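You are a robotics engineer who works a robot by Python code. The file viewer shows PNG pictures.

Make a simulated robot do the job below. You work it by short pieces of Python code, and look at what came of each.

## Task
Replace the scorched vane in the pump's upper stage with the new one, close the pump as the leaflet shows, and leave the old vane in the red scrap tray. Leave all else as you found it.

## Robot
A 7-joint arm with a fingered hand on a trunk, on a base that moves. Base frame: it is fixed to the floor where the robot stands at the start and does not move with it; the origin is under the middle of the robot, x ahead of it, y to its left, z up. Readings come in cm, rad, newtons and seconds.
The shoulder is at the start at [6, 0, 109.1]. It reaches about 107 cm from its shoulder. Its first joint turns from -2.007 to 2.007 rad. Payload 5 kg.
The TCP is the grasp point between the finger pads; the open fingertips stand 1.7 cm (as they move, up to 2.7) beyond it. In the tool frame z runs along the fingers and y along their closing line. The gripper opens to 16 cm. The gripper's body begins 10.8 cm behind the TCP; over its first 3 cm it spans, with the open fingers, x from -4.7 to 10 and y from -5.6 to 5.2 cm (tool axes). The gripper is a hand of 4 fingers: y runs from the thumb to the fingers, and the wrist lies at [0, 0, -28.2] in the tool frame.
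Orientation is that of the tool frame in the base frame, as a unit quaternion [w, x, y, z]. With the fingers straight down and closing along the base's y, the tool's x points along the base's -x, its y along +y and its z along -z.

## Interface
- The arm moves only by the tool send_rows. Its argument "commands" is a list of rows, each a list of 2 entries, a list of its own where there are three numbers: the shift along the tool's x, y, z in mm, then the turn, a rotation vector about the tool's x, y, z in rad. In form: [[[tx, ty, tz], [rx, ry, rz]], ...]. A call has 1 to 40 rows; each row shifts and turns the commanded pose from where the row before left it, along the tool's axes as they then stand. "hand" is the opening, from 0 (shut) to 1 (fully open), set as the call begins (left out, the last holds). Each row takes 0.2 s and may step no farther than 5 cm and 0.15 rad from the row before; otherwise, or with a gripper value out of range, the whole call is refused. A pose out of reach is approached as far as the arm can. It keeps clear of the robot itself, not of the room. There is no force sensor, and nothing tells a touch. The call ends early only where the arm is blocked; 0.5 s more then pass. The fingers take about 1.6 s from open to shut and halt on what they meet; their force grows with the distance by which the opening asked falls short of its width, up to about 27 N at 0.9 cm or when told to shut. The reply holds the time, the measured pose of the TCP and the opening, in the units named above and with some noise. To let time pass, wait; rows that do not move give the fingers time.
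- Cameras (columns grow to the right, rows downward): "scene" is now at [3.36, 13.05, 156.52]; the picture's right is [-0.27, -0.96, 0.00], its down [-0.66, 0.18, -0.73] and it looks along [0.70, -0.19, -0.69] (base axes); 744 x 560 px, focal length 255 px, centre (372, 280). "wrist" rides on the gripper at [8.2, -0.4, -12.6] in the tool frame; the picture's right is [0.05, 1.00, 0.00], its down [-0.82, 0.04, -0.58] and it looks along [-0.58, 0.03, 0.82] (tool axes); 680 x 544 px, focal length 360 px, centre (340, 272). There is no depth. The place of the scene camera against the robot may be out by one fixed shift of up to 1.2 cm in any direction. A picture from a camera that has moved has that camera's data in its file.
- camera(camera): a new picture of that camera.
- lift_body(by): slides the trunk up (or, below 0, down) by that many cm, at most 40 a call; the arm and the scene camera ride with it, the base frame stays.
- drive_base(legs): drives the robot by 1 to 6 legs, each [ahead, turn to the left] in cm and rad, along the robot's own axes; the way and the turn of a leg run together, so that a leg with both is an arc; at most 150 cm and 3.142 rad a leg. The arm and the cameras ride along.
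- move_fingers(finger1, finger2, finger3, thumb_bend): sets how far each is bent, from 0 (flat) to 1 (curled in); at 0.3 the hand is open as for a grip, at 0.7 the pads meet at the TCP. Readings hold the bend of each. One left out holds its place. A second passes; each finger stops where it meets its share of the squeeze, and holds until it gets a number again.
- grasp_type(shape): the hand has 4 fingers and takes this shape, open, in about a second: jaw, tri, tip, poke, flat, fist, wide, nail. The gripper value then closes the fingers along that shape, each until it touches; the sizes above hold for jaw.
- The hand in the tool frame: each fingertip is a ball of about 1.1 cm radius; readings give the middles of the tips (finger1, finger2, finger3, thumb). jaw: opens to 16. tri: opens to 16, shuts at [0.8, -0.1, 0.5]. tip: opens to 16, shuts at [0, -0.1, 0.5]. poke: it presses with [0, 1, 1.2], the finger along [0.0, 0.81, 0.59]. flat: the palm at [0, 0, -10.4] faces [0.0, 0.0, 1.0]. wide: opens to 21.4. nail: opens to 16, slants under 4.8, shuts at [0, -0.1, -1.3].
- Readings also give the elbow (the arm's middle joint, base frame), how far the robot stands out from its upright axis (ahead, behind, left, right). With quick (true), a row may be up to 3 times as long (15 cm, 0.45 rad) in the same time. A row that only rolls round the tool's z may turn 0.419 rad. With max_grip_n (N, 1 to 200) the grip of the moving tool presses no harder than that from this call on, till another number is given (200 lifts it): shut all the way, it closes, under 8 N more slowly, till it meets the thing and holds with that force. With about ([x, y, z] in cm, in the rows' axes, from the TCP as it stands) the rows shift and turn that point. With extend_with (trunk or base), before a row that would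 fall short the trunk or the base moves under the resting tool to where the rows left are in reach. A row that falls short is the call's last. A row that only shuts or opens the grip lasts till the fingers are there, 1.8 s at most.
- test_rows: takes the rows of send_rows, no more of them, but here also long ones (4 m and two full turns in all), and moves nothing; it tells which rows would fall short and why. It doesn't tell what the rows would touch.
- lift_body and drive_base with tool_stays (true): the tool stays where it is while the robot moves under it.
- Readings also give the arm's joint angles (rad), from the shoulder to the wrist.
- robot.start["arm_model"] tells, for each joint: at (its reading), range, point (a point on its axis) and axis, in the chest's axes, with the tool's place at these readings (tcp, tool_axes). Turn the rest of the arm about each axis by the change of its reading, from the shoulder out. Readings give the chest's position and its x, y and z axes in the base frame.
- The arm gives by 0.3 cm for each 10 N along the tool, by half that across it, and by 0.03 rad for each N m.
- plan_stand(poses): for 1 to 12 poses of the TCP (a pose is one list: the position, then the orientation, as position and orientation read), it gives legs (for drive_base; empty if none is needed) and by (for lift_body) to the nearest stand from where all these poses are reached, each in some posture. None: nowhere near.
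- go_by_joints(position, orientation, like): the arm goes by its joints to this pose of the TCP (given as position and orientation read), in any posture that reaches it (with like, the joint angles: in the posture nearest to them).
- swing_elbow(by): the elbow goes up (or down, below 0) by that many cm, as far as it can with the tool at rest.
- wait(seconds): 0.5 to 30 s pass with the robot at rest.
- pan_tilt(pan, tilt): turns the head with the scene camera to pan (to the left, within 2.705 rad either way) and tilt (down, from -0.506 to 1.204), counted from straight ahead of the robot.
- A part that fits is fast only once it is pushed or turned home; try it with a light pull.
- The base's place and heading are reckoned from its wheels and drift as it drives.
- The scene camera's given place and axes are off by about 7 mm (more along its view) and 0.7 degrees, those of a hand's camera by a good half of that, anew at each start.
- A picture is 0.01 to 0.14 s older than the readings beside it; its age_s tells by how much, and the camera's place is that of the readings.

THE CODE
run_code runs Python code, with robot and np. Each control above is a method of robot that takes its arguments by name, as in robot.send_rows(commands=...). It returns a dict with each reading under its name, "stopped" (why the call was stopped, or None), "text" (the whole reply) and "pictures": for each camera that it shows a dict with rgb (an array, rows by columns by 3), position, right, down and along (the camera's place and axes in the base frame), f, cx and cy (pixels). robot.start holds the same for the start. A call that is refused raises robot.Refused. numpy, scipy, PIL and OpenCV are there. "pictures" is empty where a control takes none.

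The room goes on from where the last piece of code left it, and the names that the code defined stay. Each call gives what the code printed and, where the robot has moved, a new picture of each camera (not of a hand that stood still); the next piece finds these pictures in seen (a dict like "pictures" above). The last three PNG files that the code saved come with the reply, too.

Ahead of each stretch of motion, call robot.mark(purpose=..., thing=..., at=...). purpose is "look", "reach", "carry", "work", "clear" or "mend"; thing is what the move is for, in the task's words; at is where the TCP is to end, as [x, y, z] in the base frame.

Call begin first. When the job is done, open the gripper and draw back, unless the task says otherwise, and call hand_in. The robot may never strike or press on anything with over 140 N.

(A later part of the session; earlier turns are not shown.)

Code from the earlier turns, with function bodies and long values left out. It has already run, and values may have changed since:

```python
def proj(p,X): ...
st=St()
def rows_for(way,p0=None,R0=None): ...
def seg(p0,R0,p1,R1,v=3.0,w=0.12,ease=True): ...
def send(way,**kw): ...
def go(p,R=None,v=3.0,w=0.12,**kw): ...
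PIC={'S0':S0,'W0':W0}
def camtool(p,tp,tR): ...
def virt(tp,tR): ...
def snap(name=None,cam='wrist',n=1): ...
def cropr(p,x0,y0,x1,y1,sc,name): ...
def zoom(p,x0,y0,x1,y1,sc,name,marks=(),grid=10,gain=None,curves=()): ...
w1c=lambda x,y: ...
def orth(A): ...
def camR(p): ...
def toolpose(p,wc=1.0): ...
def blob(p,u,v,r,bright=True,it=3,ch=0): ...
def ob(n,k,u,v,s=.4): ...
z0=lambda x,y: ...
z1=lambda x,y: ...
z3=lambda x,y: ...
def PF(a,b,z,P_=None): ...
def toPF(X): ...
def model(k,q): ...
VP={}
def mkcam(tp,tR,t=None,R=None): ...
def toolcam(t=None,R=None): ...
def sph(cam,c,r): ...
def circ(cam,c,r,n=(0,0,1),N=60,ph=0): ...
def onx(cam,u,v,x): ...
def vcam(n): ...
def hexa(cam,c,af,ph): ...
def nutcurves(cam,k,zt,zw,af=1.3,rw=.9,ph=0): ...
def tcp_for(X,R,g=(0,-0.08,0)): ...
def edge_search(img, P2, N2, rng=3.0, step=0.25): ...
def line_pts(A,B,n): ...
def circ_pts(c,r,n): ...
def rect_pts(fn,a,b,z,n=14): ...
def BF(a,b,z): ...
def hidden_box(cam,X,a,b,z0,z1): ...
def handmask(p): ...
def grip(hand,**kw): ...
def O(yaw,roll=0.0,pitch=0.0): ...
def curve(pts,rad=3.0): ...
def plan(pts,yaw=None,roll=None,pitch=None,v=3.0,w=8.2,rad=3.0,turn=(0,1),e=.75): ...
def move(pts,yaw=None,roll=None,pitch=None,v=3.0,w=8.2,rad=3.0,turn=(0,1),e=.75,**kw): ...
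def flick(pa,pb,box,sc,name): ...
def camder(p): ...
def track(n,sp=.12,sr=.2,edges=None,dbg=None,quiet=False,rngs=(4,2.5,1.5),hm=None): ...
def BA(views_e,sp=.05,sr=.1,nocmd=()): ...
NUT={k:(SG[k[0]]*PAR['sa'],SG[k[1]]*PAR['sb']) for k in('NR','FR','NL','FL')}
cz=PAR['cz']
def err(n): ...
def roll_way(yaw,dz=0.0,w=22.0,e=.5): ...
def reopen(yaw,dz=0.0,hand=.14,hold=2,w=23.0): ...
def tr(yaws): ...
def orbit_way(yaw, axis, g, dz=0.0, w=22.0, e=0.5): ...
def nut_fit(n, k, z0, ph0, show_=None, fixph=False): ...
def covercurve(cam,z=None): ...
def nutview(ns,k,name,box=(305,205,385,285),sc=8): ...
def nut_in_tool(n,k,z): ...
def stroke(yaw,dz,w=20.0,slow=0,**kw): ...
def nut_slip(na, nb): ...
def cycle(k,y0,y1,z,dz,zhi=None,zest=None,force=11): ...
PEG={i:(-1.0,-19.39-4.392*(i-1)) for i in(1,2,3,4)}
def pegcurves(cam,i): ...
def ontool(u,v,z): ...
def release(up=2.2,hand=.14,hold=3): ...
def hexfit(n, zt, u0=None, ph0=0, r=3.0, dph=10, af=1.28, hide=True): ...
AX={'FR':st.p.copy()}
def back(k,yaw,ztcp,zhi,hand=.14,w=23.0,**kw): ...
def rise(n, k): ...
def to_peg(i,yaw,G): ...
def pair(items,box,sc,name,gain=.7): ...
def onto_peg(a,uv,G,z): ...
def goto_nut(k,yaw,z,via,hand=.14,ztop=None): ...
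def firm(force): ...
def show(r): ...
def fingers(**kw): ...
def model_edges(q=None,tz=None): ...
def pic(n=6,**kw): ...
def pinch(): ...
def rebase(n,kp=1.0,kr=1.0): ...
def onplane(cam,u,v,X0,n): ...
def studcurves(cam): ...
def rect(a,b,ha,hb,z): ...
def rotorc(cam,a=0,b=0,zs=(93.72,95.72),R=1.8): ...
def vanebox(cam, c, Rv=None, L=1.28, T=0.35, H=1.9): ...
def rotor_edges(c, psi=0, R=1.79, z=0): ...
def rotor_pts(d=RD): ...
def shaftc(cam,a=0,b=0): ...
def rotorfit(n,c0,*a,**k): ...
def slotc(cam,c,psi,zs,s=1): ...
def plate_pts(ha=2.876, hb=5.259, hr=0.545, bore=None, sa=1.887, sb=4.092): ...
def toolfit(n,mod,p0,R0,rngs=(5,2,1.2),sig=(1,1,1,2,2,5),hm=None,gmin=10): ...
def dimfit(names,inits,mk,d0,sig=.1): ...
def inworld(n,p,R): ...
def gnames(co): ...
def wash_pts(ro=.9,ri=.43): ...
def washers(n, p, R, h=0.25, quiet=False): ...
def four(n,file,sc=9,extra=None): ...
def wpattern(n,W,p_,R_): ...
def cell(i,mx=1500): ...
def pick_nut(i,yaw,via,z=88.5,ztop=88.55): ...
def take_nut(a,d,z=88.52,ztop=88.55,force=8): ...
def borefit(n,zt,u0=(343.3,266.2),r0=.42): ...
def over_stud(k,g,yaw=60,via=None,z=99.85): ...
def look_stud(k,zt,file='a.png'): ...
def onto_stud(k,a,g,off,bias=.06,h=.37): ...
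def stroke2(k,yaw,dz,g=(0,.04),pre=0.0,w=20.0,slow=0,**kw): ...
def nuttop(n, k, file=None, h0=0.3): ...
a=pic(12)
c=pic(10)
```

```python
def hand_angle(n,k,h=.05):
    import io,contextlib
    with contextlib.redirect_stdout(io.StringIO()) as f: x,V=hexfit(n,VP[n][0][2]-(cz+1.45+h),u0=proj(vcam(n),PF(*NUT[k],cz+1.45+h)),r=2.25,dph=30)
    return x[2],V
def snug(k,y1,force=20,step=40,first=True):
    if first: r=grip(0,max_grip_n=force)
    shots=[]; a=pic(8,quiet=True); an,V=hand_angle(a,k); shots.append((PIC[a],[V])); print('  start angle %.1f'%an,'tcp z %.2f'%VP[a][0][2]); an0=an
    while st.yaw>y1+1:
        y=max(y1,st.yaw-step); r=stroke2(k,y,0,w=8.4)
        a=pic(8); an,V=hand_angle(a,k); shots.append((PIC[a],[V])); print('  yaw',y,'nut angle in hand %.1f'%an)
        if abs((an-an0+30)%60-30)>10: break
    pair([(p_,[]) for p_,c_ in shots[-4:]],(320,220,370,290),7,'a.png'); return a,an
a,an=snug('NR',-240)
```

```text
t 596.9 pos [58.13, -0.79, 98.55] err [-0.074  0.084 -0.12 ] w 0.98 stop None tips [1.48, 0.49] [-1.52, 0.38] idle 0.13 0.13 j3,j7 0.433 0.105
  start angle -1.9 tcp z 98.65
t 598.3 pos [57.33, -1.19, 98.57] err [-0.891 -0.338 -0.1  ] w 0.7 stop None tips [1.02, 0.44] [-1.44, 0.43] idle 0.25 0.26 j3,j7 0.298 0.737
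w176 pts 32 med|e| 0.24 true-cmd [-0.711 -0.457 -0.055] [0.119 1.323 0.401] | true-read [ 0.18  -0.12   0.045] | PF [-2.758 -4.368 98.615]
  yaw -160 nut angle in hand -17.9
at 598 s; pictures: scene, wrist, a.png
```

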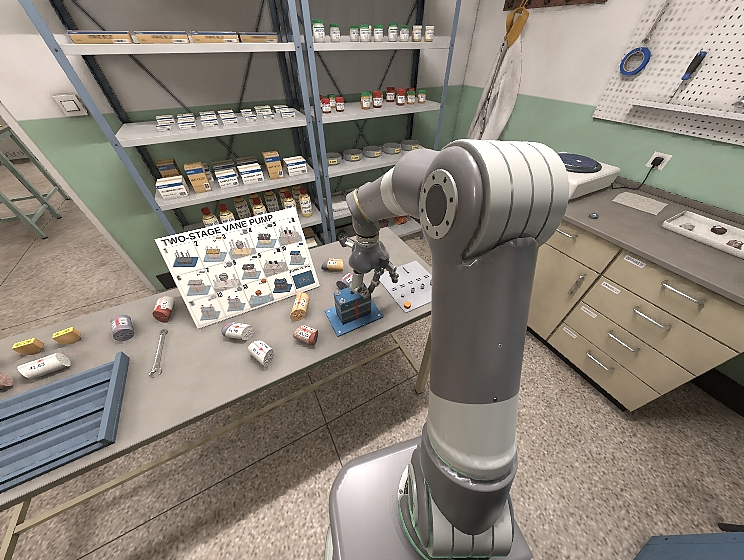

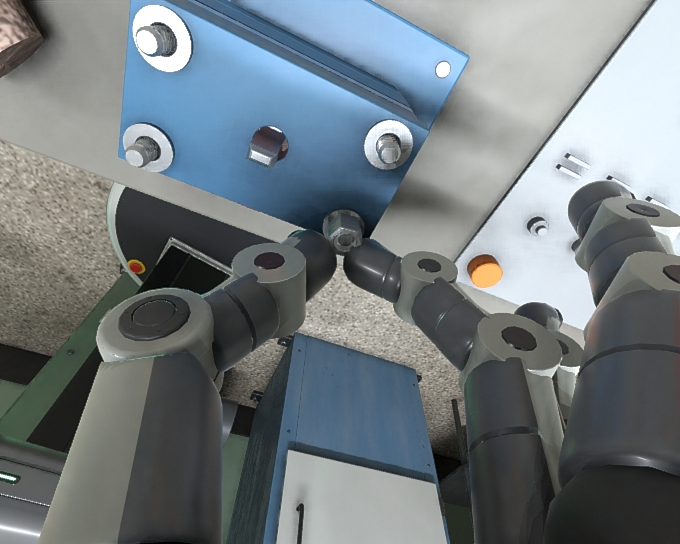

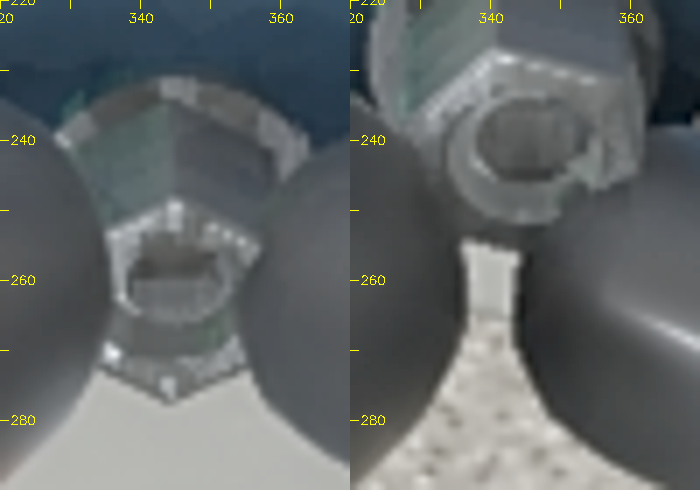

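```python
robot.mark(purpose='mend',thing='nut',at=st.p.tolist())
r=send([(st.p+[0,0,.002*(i%2)],st.R) for i in(1,0,1,0)],hand=.135,max_grip_n=10)
a=pic(16); nuttop(a,'NR','a.png')
```

```text
t 600.2 pos [57.8, -1.1, 98.63] err [-0.421 -0.248 -0.04 ] w 2.34 stop None tips [2.24, 0.69] [-2.55, 0.47] idle 0.02 0.03 j3,j7 0.3 0.74
w177 pts 33 med|e| 0.24 true-cmd [-0.328 -0.219 -0.029] [-0.062  0.988  0.75 ] | true-read [0.093 0.028 0.011] | PF [-2.333 -4.217 98.641]
   nut NR over seat -0.01 side px 0.6 angle in hand -16.7 score 8.8 centre px [344.294 252.463]
at 600 s; pictures: scene, wrist, a.png
```

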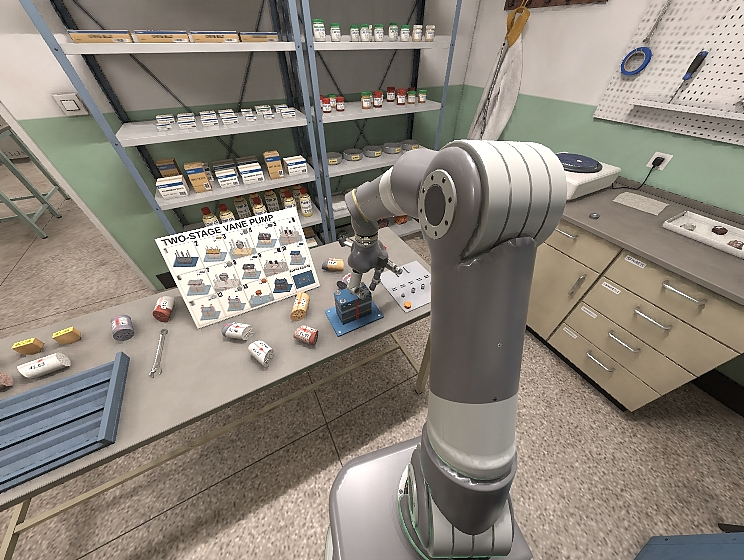

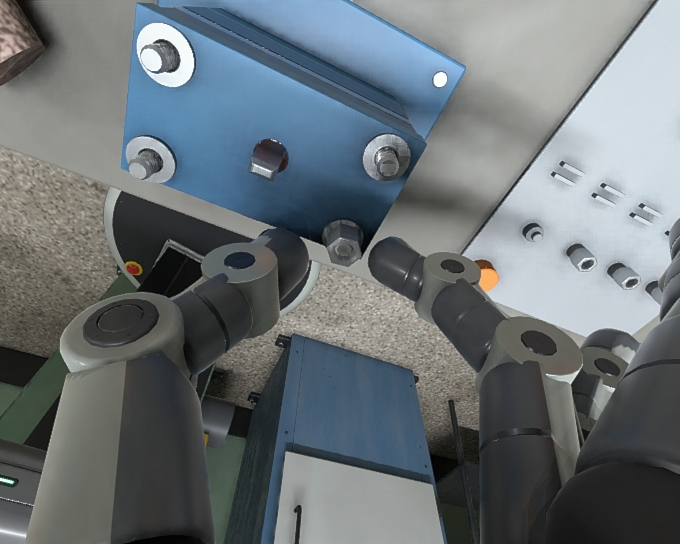

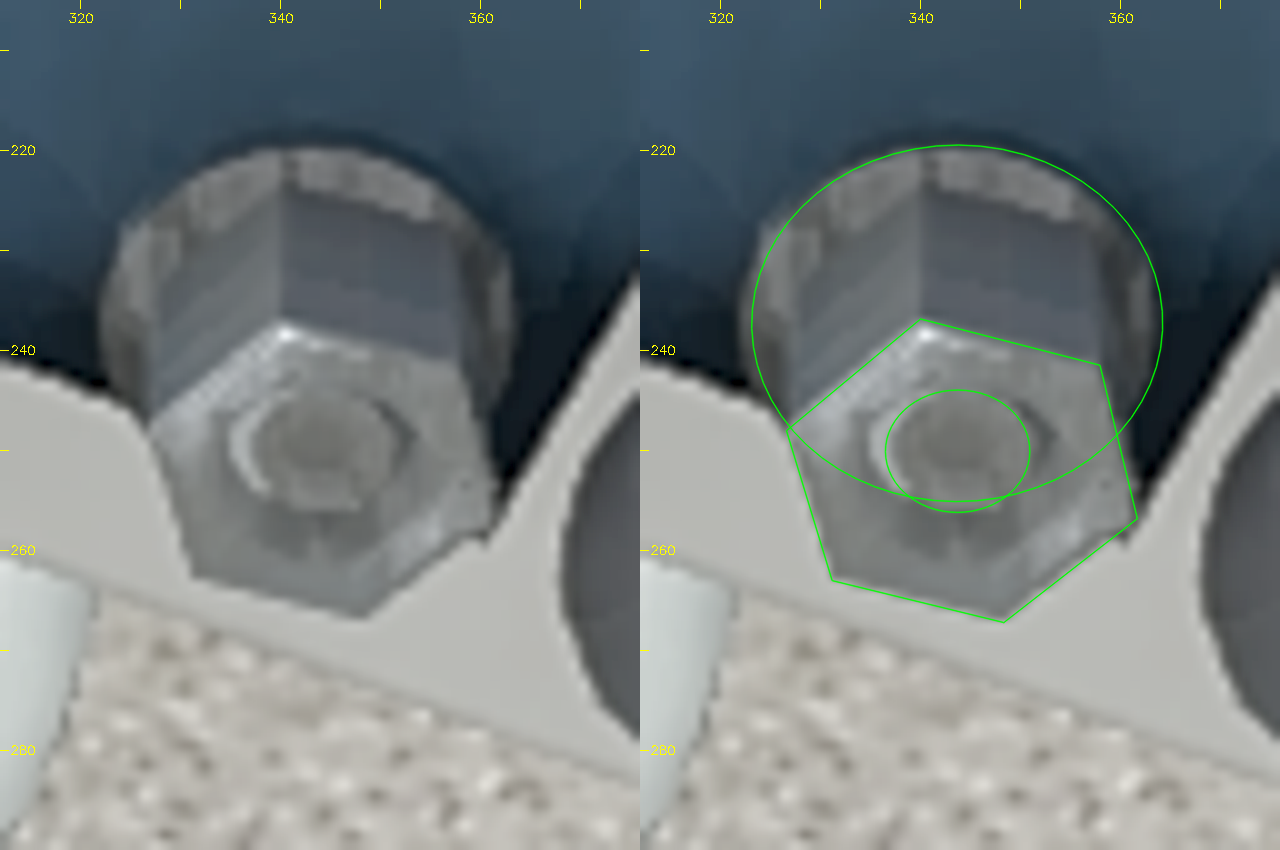

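```python
rebase(a,1,1)
AX['NR']=PF(*NUT['NR'],0)
robot.mark(purpose='work',thing='nut',at=PF(*NUT['NR'],98.66).tolist())
r=move([PF(*NUT['NR'],98.66)-O(-143).apply([0,.04,0])],yaw=-143,v=.2)
a=pic(10); h,an=nuttop(a,'NR'); x,V=hexfit(a,VP[a][0][2]-(cz+1.47),ph0=an,r=3)
zoom(PIC[a],300,205,390,295,8,'a.png',gain=.7,curves=[V])
```

```text
t 601.5 pos [58.32, -0.59, 98.52] err [ 0.048  0.24  -0.14 ] w 2.18 stop None tips [2.05, 0.55] [-2.42, 0.55] idle 0.02 0.03 j3,j7 0.344 0.497
w178 pts 42 med|e| 0.14 true-cmd [0.195 0.162 0.052] [-0.051 -0.332 -0.407] | true-read [ 0.147 -0.079  0.192] | PF [-1.687 -3.943 98.712]
   nut NR over seat 0.03 side px 1.0 angle in hand -1.5 score 9.0 centre px [342.675 266.37 ]
   hex w178 tool xy [-0.254  0.05 ] angle 2.5 score 8.4
at 602 s; pictures: scene, wrist, a.png
```

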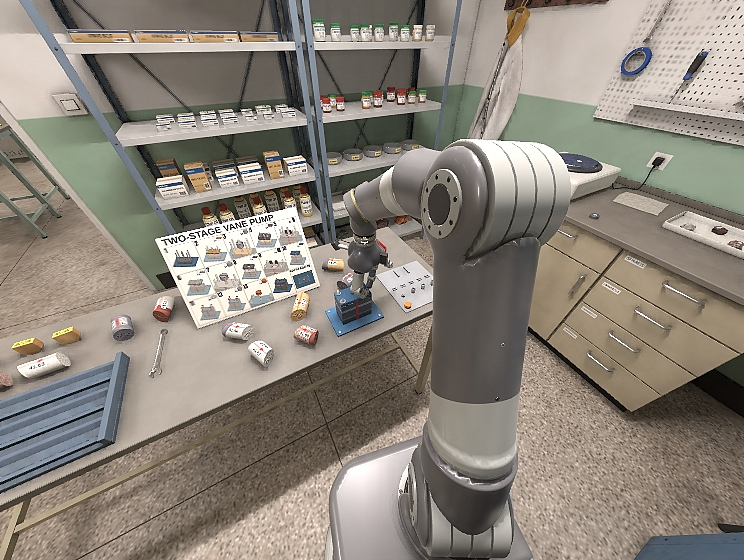

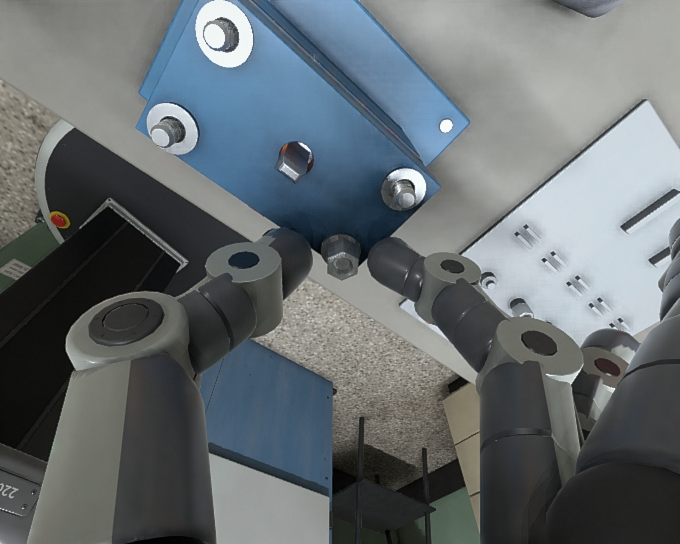

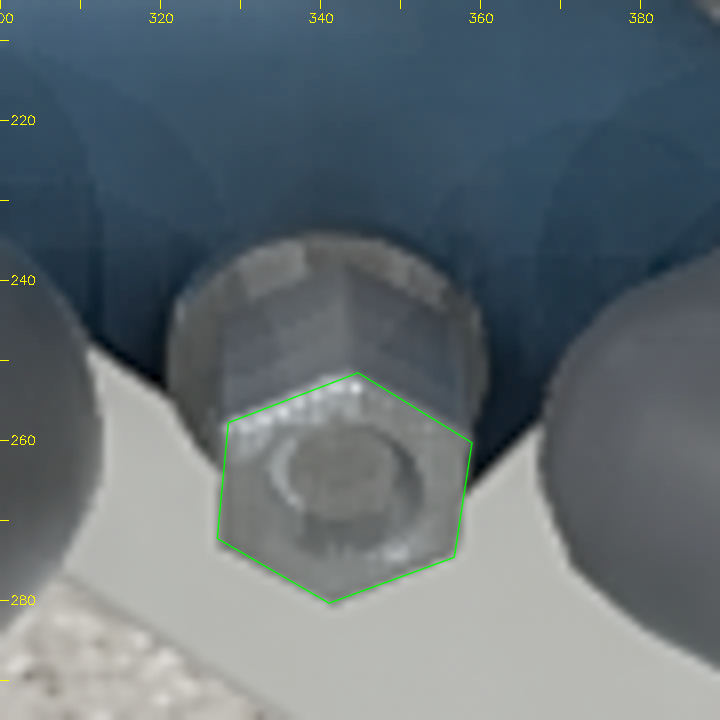

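```python
rebase(a,.8,.6)
r=move([st.p+st.R.apply([-.22,0,0])+[0,0,-.04]],v=.15)
a=pic(8); x,V=hexfit(a,VP[a][0][2]-(cz+1.47),r=3)
AX['NR']=st.p+.5*st.R.apply([x[0],x[1]-.04,0])+st.R.apply([0,.04,0])
def snug(k,force=16,step=15,n=4,stop=9,hold=True):
    r=grip(0,max_grip_n=force)
    if hold: r=fingers(finger1=0.0,finger3=0.0)
    shots=[]; a=pic(8,quiet=True); an,V=hand_angle(a,k); shots.append(PIC[a]); an0=an
    print('  start: nut at %.1f'%(st.yaw-an),'in tool',nut_in_tool(a,k,cz+1.45))
    for i in range(n):
        r=stroke2(k,st.yaw-step,0,w=8.4)
        a=pic(8,quiet=True); an,V=hand_angle(a,k); shots.append(PIC[a]); g=nut_in_tool(a,k,cz+1.45)
        lag=(an0-an+30)%60-30
        print('  yaw',st.yaw,'nut lags hand by %.1f'%lag,'in tool',g)
        if abs(lag)>stop or abs(g[0])>.35: break
    pair([(p_,[]) for p_ in shots[-5:]],(322,225,368,290),6,'a.png'); return a,lag
if abs(x[0])<.15: a,lag=snug('NR')
```

```text
t 602.4 pos [58.23, -0.66, 98.66] err [-0.053  0.207 -0.002] w 2.3 stop None tips [2.05, 0.55] [-2.22, 0.37] idle 0.02 0.03 j3,j7 0.344 0.487
w179 pts 41 med|e| 0.16 true-cmd [ 0.102  0.134 -0.04 ] [ 0.099 -0.128 -0.21 ] | true-read [ 0.156 -0.072 -0.038] | PF [-1.78  -3.989 98.622]
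   hex w179 tool xy [-0.158  0.058] angle -0.4 score 8.9
at 602 s; pictures: scene, wrist
```

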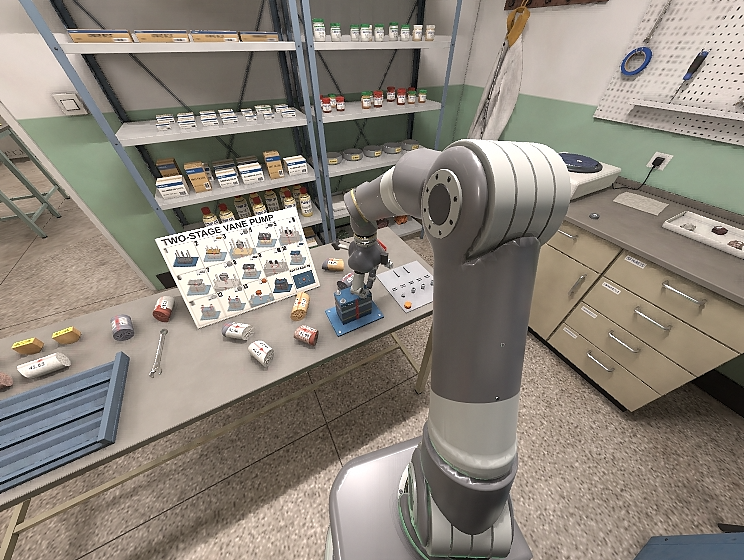

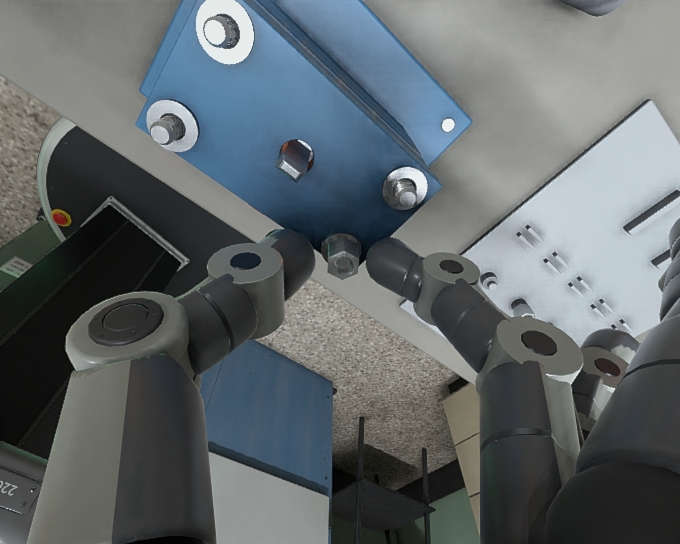

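```python
a,lag=snug('NR')
```

```text
t 603.1 pos [58.41, -0.86, 98.69] err [0.127 0.007 0.028] w 1.56 stop None tips [1.53, 0.71] [-2.56, 0.41] idle 0.02 0.04 j3,j7 0.342 0.49
  fingers t 604.4 bend [0.02, 0.68, 0.03, 0.64] tips [1.39, 0.56] [-2.5, 0.4]
  start: nut at -142.2 in tool [-0.138 -0.198  0.213]
t 605.4 pos [57.82, -1.22, 98.58] err [-0.444 -0.321 -0.082] w 13.97 stop None tips [1.39, 0.56] [-2.6, 0.37] idle 0.02 0.0 j3,j7 0.291 0.721
  yaw -158 nut lags hand by 14.9 in tool [ 0.514 -0.166  0.182]
at 605 s; pictures: scene, wrist, a.png
```

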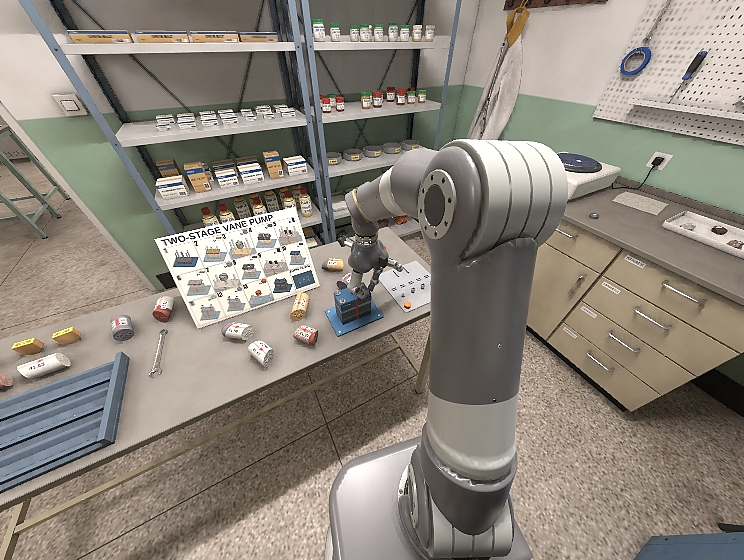

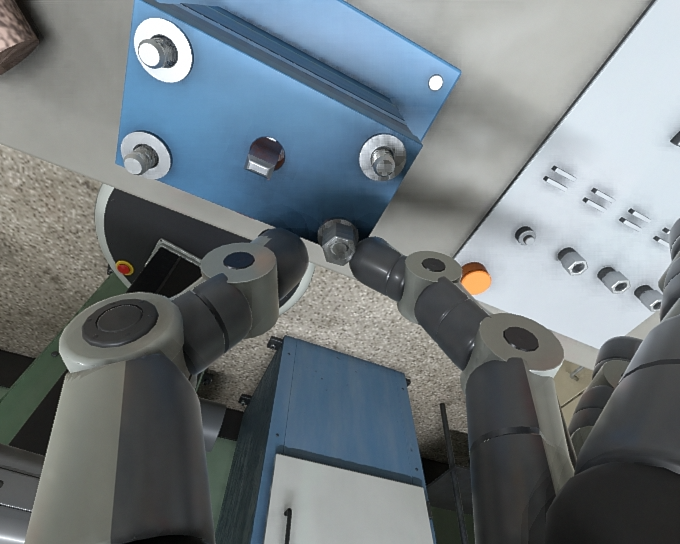

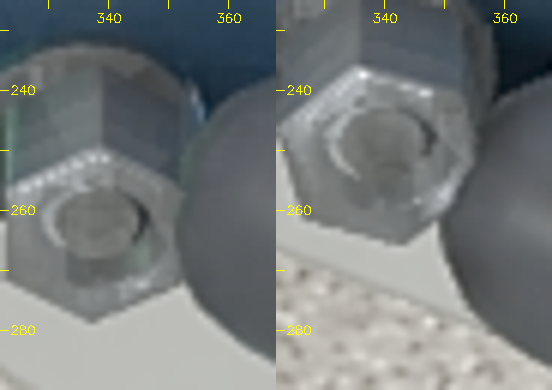

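```python
robot.mark(purpose='mend',thing='nut',at=PF(*NUT['NR'],98.8).tolist())
AX['NR']=PF(*NUT['NR'],0)-[.07,.05,0]
c0=np.r_[AX['NR'][:2],0]-O(-142).apply([0,.04,0])
way=[(st.p+[0,0,.12],st.R),(st.p+[0,0,.45],O(-156)),(c0+[0,0,99.3],O(-150)),(c0+[0,0,99.3],O(-144)),(c0+[0,0,99.0],O(-142)),(c0+[0,0,98.8],O(-142))]
r=send(way,hand=.135,max_grip_n=10); st.yaw=-142
a=pic(10); x,V=hexfit(a,VP[a][0][2]-(cz+1.47),r=4); print(nut_in_tool(a,'NR',cz+1.45))
zoom(PIC[a],300,205,390,295,8,'a.png',gain=.7,curves=[V])
```

```text
t 607.0 pos [58.52, -0.86, 98.78] err [ 0.318  0.021 -0.02 ] w 2.19 stop None tips [2.04, 0.62] [-2.33, 0.48] idle 0.02 0.01 j3,j7 0.332 0.476
w182 pts 42 med|e| 0.18 true-cmd [0.432 0.006 0.01 ] [-0.123 -0.7   -0.58 ] | true-read [ 0.113 -0.015  0.03 ] | PF [-1.568 -4.18  98.81 ]
   hex w182 tool xy [-0.212 -0.22 ] angle 1.1 score 8.7
[-0.203 -0.267  0.347]
at 607 s; pictures: scene, wrist, a.png
```

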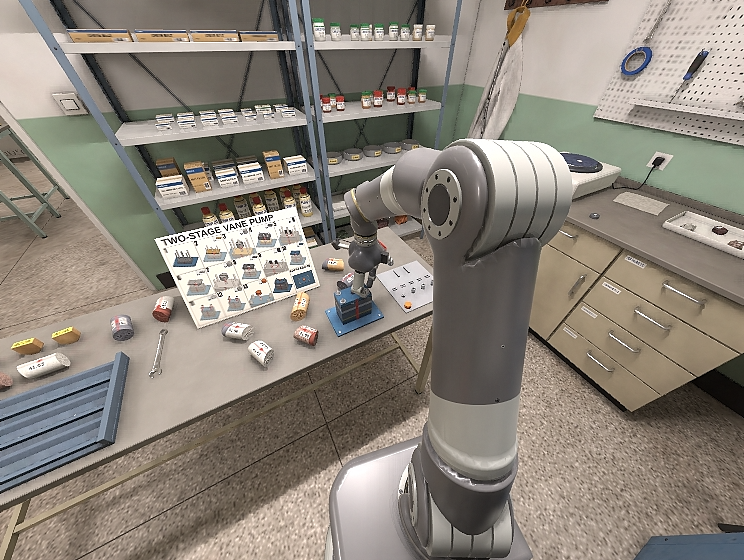

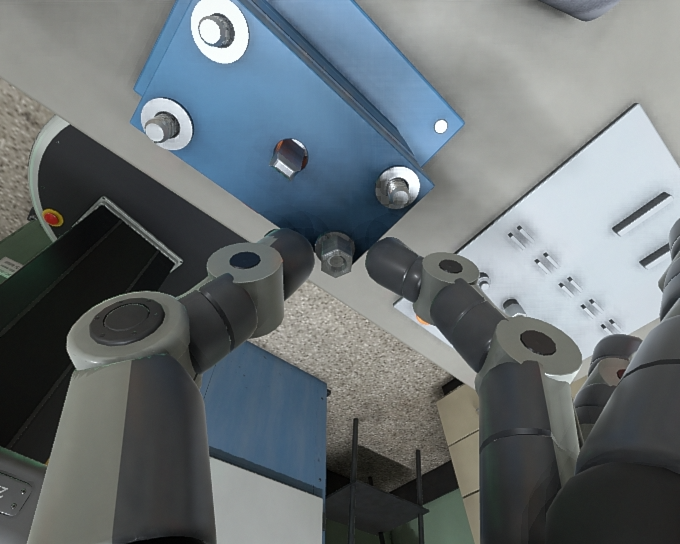

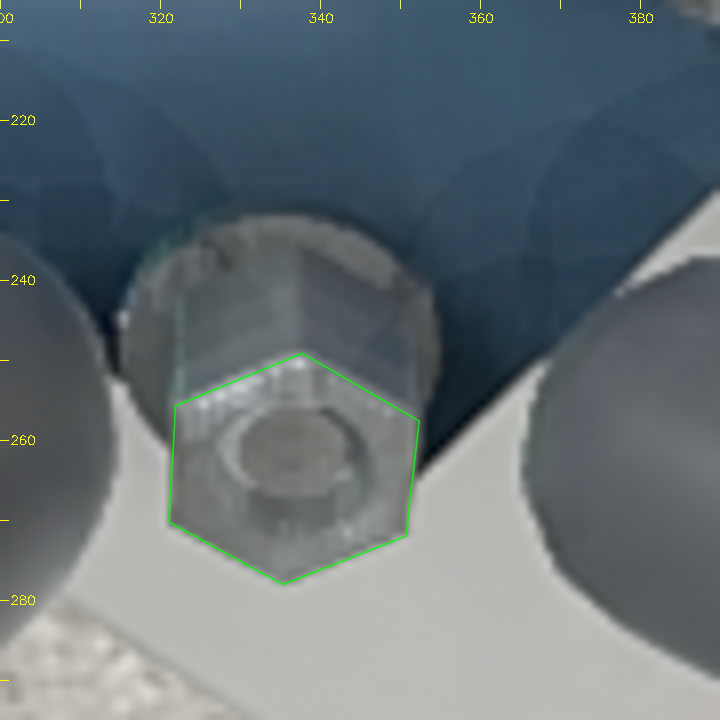

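```python
print(st.last['joint angles'])
r=robot.wait(seconds=1.0); st.last=r; show(r); print(r['joint angles'])
a=pic(10); print(nut_in_tool(a,'NR',cz+1.45))
```

```text
[0.288, 0.353, 0.332, 1.787, -0.461, 1.183, 0.476]
t 608.0 pos [58.51, -0.86, 98.79] err [ 0.308  0.021 -0.01 ] w 2.19 stop None tips [2.04, 0.62] [-2.33, 0.48] idle 0.02 0.01 j3,j7 0.332 0.478
[0.288, 0.353, 0.332, 1.787, -0.461, 1.182, 0.478]
w183 pts 42 med|e| 0.22 true-cmd [0.424 0.008 0.015] [-0.131 -0.7   -0.631] | true-read [ 0.116 -0.013  0.025] | PF [-1.575 -4.176 98.815]
[-0.2   -0.26   0.353]
at 608 s; pictures: scene, wrist
```

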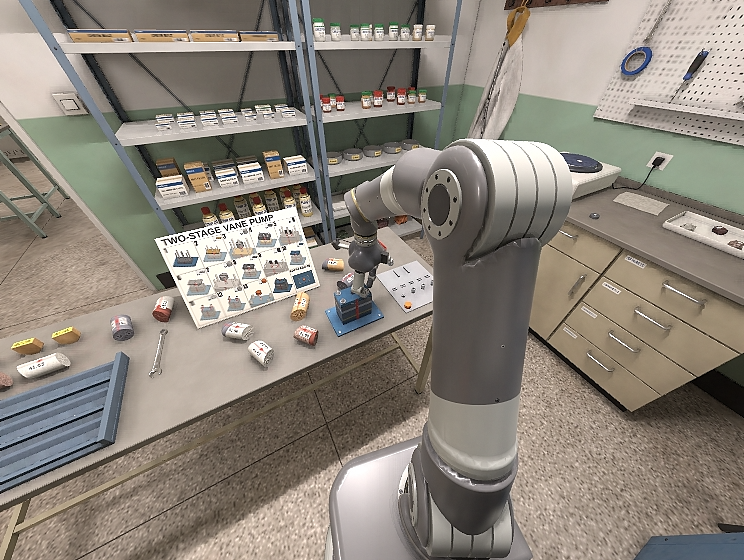

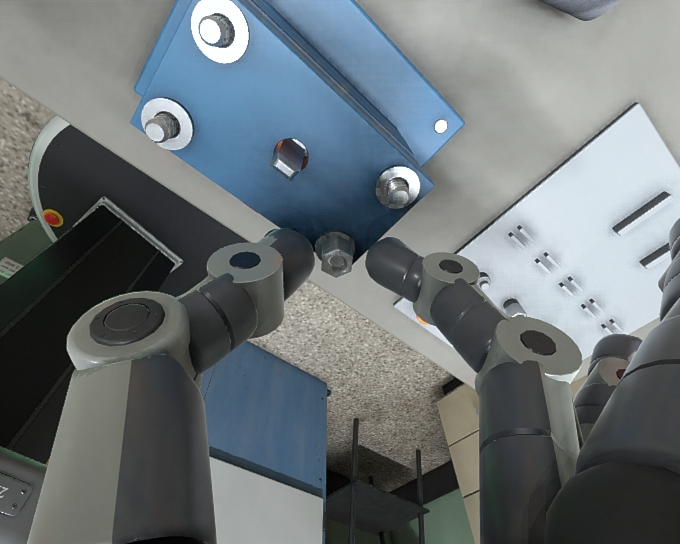

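```python
rebase(a,1,1)
robot.mark(purpose='work',thing='nut',at=PF(*NUT['NR'],98.8).tolist())
r=move([PF(*NUT['NR'],98.8)-O(-142).apply([0,.0,0])],yaw=-142,v=.15)
a=pic(8); x,V=hexfit(a,VP[a][0][2]-(cz+1.47),r=3)
AX['NR']=st.p+.6*st.R.apply([x[0],x[1]-.04,0])+st.R.apply([0,.04,0])
if abs(x[0])<.17 and abs(x[1]-.04)<.2 and VP[a][0][2]>98.73: a,lag=snug('NR')
```

```text
t 608.6 pos [58.21, -0.84, 98.6] err [-0.092  0.016 -0.2  ] w 2.19 stop None tips [2.04, 0.62] [-2.33, 0.48] idle 0.02 0.01 j3,j7 0.374 0.468
w184 pts 41 med|e| 0.18 true-cmd [-0.025  0.078 -0.029] [ 0.054 -0.109  0.27 ] | true-read [0.067 0.062 0.171] | PF [-1.895 -4.01  98.771]
   hex w184 tool xy [-0.04  0.09] angle 3.0 score 8.7
t 609.7 pos [58.18, -0.84, 98.55] err [-0.122  0.016 -0.25 ] w 0.73 stop None tips [1.46, 0.6] [-1.45, 0.41] idle 0.05 0.06 j3,j7 0.374 0.468
  fingers t 610.7 bend [0.01, 0.68, 0.03, 0.69] tips [1.46, 0.6] [-1.45, 0.41]
  start: nut at -141.9 in tool [-0.028  0.077  0.284]
t 611.5 pos [58.14, -0.83, 98.69] err [-0.174  0.042 -0.11 ] w 13.07 stop None tips [1.46, 0.6] [-1.45, 0.41] idle 0.01 0.03 j3,j7 0.323 0.714
  yaw -157 nut lags hand by -0.0 in tool [-0.035  0.06   0.271]
t 612.3 pos [58.17, -0.83, 98.69] err [-0.157  0.052 -0.11 ] w 13.05 stop None tips [1.46, 0.6] [-1.45, 0.41] idle 0.01 0.03 j3,j7 0.274 0.963
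  yaw -172 nut lags hand by 4.4 in tool [-0.017  0.048  0.271]
t 613.1 pos [58.14, -0.84, 98.69] err [-0.197  0.04  -0.11 ] w 13.1 stop None tips [1.46, 0.6] [-1.62, 0.41] idle 0.01 0.03 j3,j7 0.227 1.204
  yaw -187 nut lags hand by 4.2 in tool [0.004 0.014 0.279]
t 614.0 pos [58.14, -0.83, 98.69] err [-0.207  0.05  -0.11 ] w 13.11 stop None tips [1.46, 0.6] [-1.62, 0.41] idle 0.01 0.03 j3,j7 0.178 1.454
  yaw -202 nut lags hand by 10.4 in tool [-0.009 -0.     0.295]
at 614 s; pictures: scene, wrist, a.png
```

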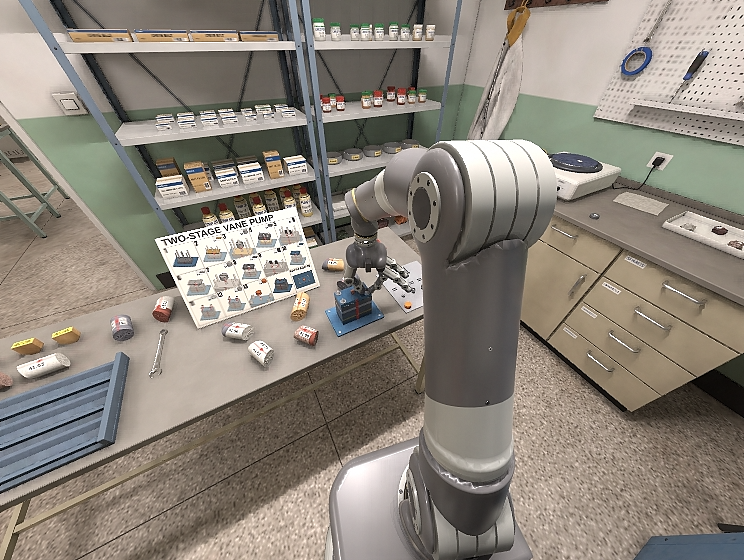

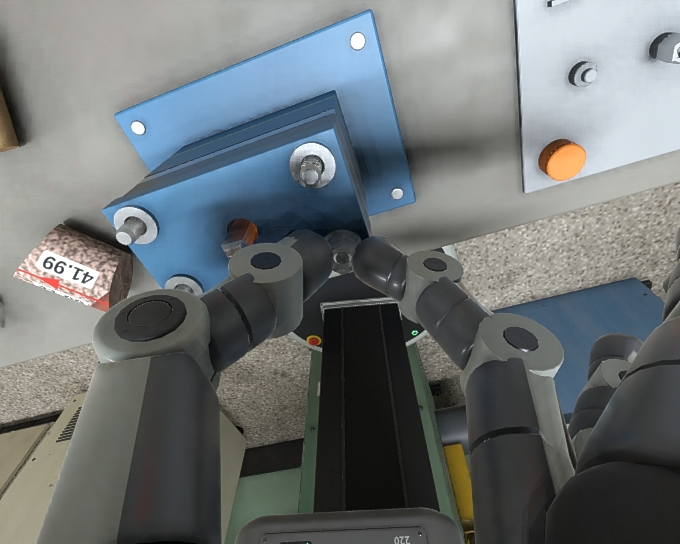

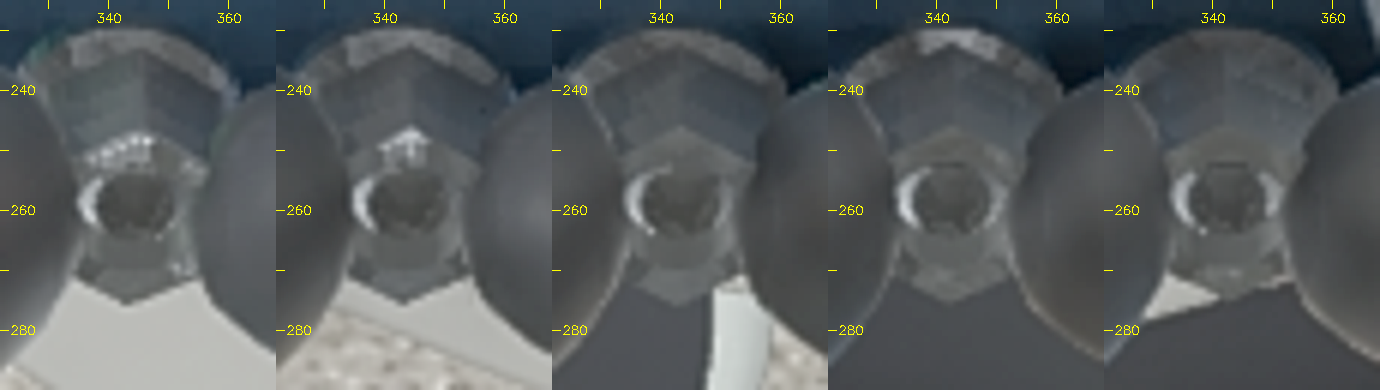

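```python
print(st.p,st.yaw,AX,NUT,PEG)
print(st.last['text'])
a=pic(8); an,V=hand_angle(a,'NR'); print(an, nut_in_tool(a,'NR',cz+1.45))
pair([(PIC[a],[]),(PIC[a],[V])],(300,195,390,300),8,'a.png')
```

```text
[58.347 -0.88  98.8  ] -202 {'FR': array([62.063,  0.038, 98.6  ]), 'NL': array([56.482,  7.176, 98.62 ]), 'FL': array([60.205,  7.964, 98.63 ]), 'NR': array([58.34, -0.92, 98.8 ])} {'NR': (-1.8874657692978747, -4.092123754172507), 'FR': (1.8874657692978747, -4.092123754172507), 'NL': (-1.8874657692978747, 4.092123754172507), 'FL': (1.8874657692978747, 4.092123754172507)} {1: (-1.0, -19.39), 2: (-1.0, -23.782), 3: (-1.0, -28.174), 4: (-1.0, -32.566)}
t: 614.0
position: [58.14, -0.83, 98.69]
orientation: [-0.002, 0.996, -0.086, 0.0]
gripper_width: 13.11
shape: fingers
bend: [0.01, 0.68, 0.03, 0.69]
fingertips: [[3.01, 12.58, -1.58], [0.04, 1.46, 0.6], [-3.03, 12.4, -1.45], [0.0, -1.62, 0.41]]
joint angles: [0.164, 0.344, 0.178, 1.787, -0.393, 1.19, 1.454]
elbow: [22.58, -2.06, 144.07]
joints allow a turn about the tool's z of: [1.745, -4.887]
trunk travel left (down, up): [-70.0, 29.0]
robot x, y, heading: [0.05, -0.23, 0.005]
stands out: [68.9, 30.2, 34.5, 34.5]
chest position: [-0.02, 0.03, 109.1]
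chest axes: [[1.0, -0.0001, -0.0004], [0.0001, 1.0, -0.0003], [0.0004, 0.0003, 1.0]]
head pan, tilt: [-0.271, 0.759]
w190 pts 81 med|e| 0.25 true-cmd [-0.036  0.021 -0.045] [ 0.162 -0.1    0.236] | true-read [ 0.171 -0.03   0.065] | PF [-1.879 -4.097 98.755]
-10.371297629654046 [-0.01  -0.001  0.296]
at 614 s; pictures: a.png
```

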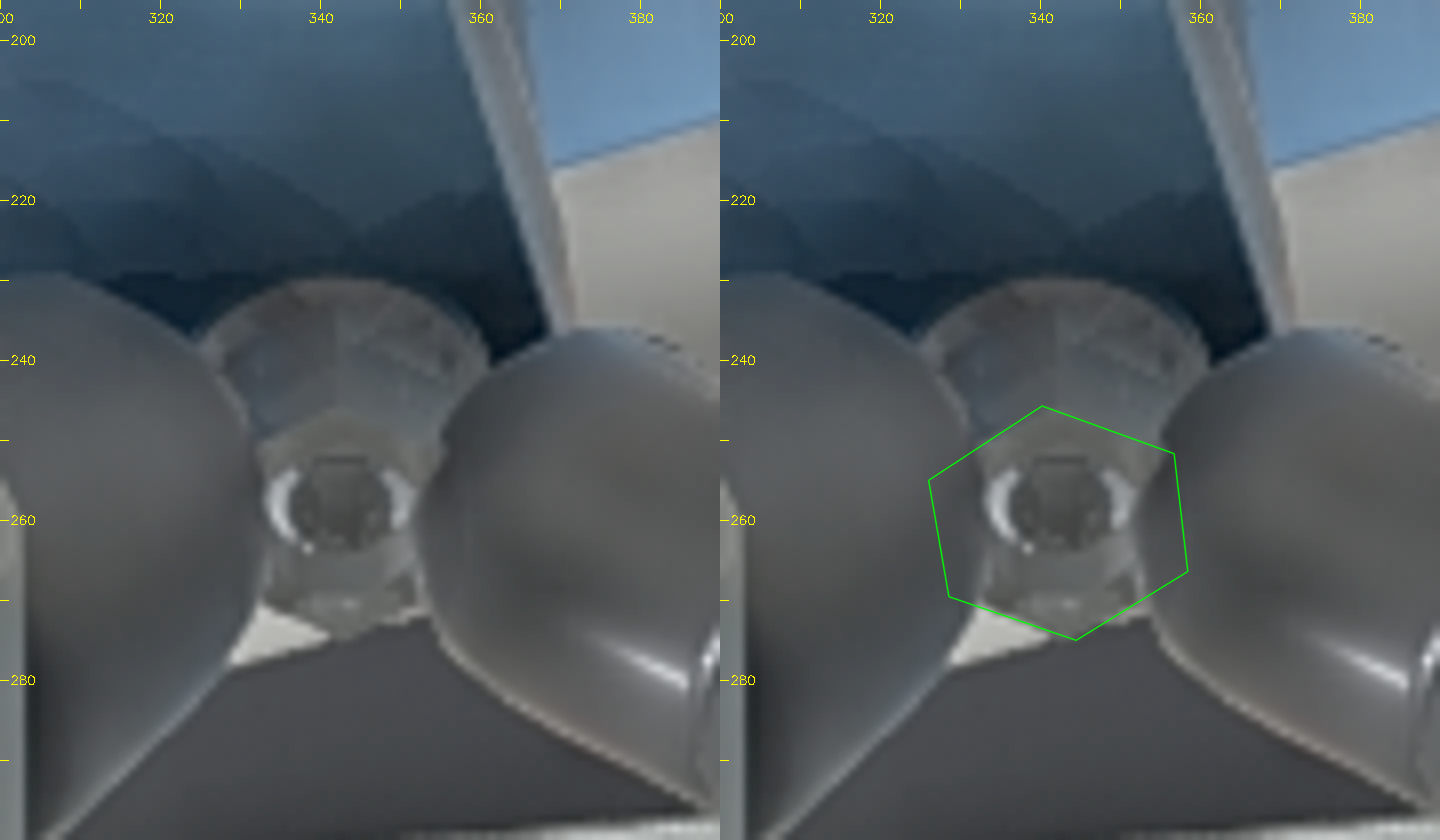

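```python
robot.mark(purpose='work',thing='nut',at=st.p.tolist())
shots=[PIC[a]]
for i in range(2):
    r=stroke2('NR',st.yaw-15,0,w=8.4)
    a=pic(8); an,V=hand_angle(a,'NR'); shots.append(PIC[a]); g=nut_in_tool(a,'NR',cz+1.45)
    print('yaw',st.yaw,'angle',an,'nut at',st.yaw-an,'in tool',g)
    if abs(an)>19 or abs(g[0])>.3: break
pair([(p_,[]) for p_ in shots],(312,215,378,295),8,'a.png')
```

```text
t 614.8 pos [58.18, -0.84, 98.69] err [-0.177  0.043 -0.11 ] w 13.11 stop None tips [1.46, 0.6] [-1.62, 0.41] idle 0.01 0.03 j3,j7 0.129 1.702
w191 pts 78 med|e| 0.29 true-cmd [-0.034  0.009 -0.066] [ 0.152 -0.269  0.248] | true-read [ 0.144 -0.035  0.044] | PF [-1.871 -4.115 98.734]
yaw -217 angle -3.9572509430727014 nut at -213.0427490569273 in tool [-0.028 -0.007  0.276]
t 615.7 pos [58.15, -0.88, 98.67] err [-0.216  0.009 -0.13 ] w 13.01 stop None tips [1.15, 0.51] [-1.39, 0.41] idle 0.0 0.03 j3,j7 0.082 1.936
w192 pts 73 med|e| 0.21 true-cmd [-0.089  0.007 -0.069] [ 0.224 -0.07   0.521] | true-read [ 0.127 -0.002  0.061] | PF [-1.918 -4.112 98.731]
yaw -232 angle -5.6423284793820985 nut at -226.3576715206179 in tool [ 0.003 -0.035  0.272]
at 616 s; pictures: scene, wrist, a.png
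```

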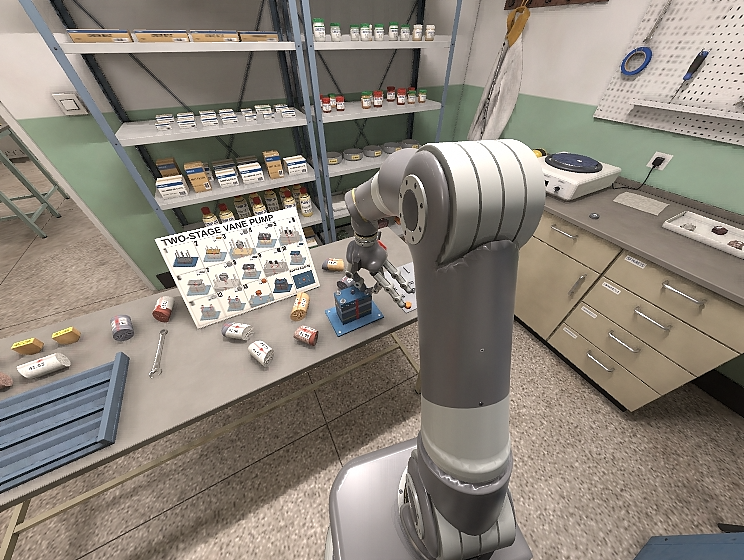

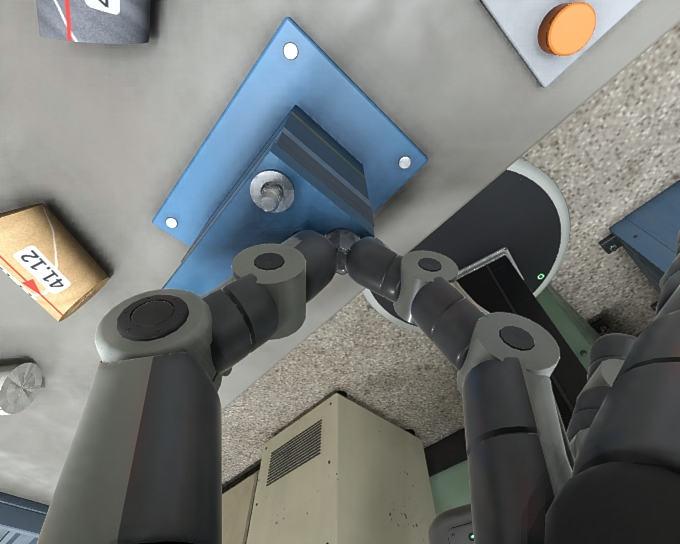

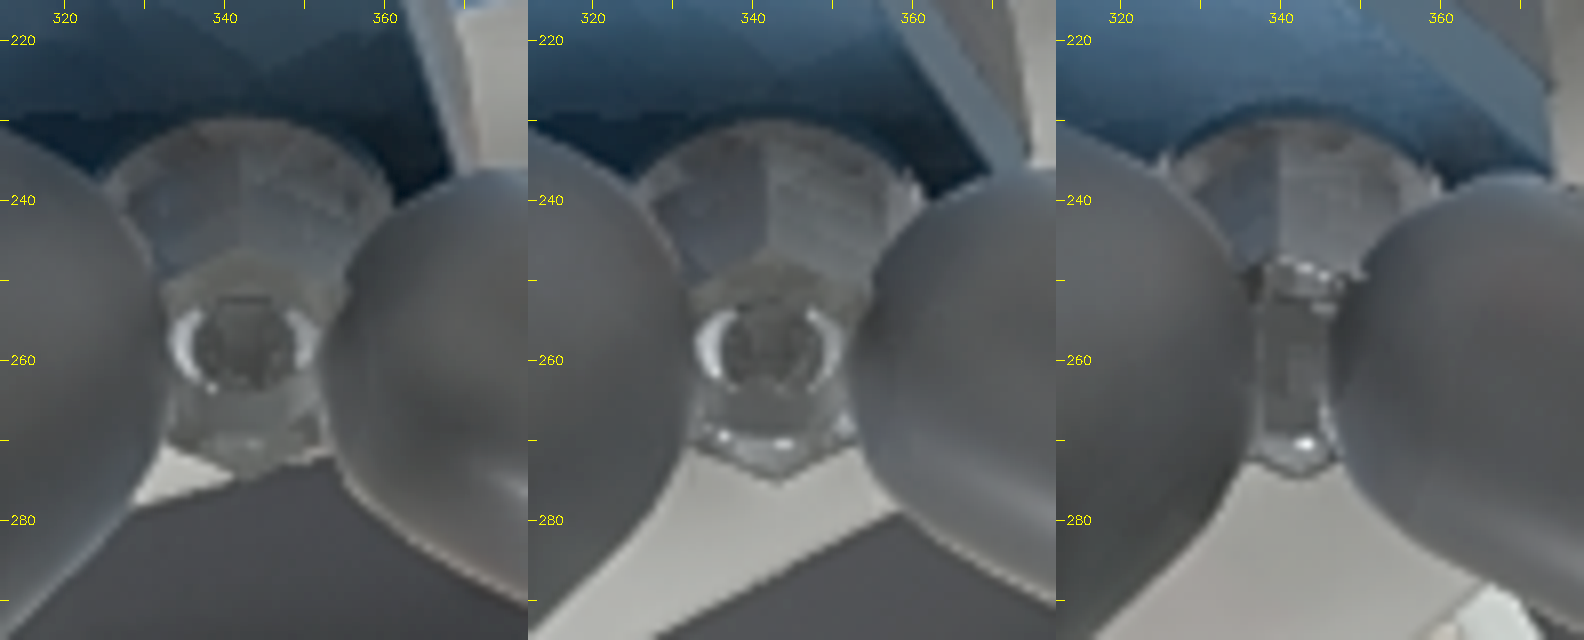

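```python
robot.mark(purpose='work',thing='nut',at=[AX['NR'][0],AX['NR'][1],98.85])
p0=st.p.copy()
r=send([(p0+[0,0,.01],st.R),(p0+[0,0,.02],st.R)],hand=.14,max_grip_n=10)
r=back('NR',-106,98.87,100.15,max_grip_n=10)
a=pic(10); h,an=nuttop(a,'NR','a.png'); print(nut_in_tool(a,'NR',cz+1.45))
```

```text
t 617.1 pos [58.16, -0.86, 98.71] err [-0.206  0.029 -0.11 ] w 2.38 stop None tips [2.18, 0.7] [-2.43, 0.45] idle 0.01 0.0 j3,j7 0.082 1.936
t 620.3 pos [58.21, -0.85, 98.8] err [-0.13  0.07 -0.07] w 2.39 stop None tips [2.18, 0.7] [-2.43, 0.45] idle 0.01 0.01 j3,j7 0.461 -0.131
w193 pts 63 med|e| 0.10 true-cmd [-0.108  0.081  0.019] [0.004 0.052 0.187] | true-read [0.023 0.012 0.089] | PF [-1.952 -4.06  98.889]
   nut NR over seat 0.09 side px -0.4 angle in hand -2.9 score 7.8 centre px [343.218 260.264]
[-0.013  0.071  0.431]
at 620 s; pictures: scene, wrist, a.png
```

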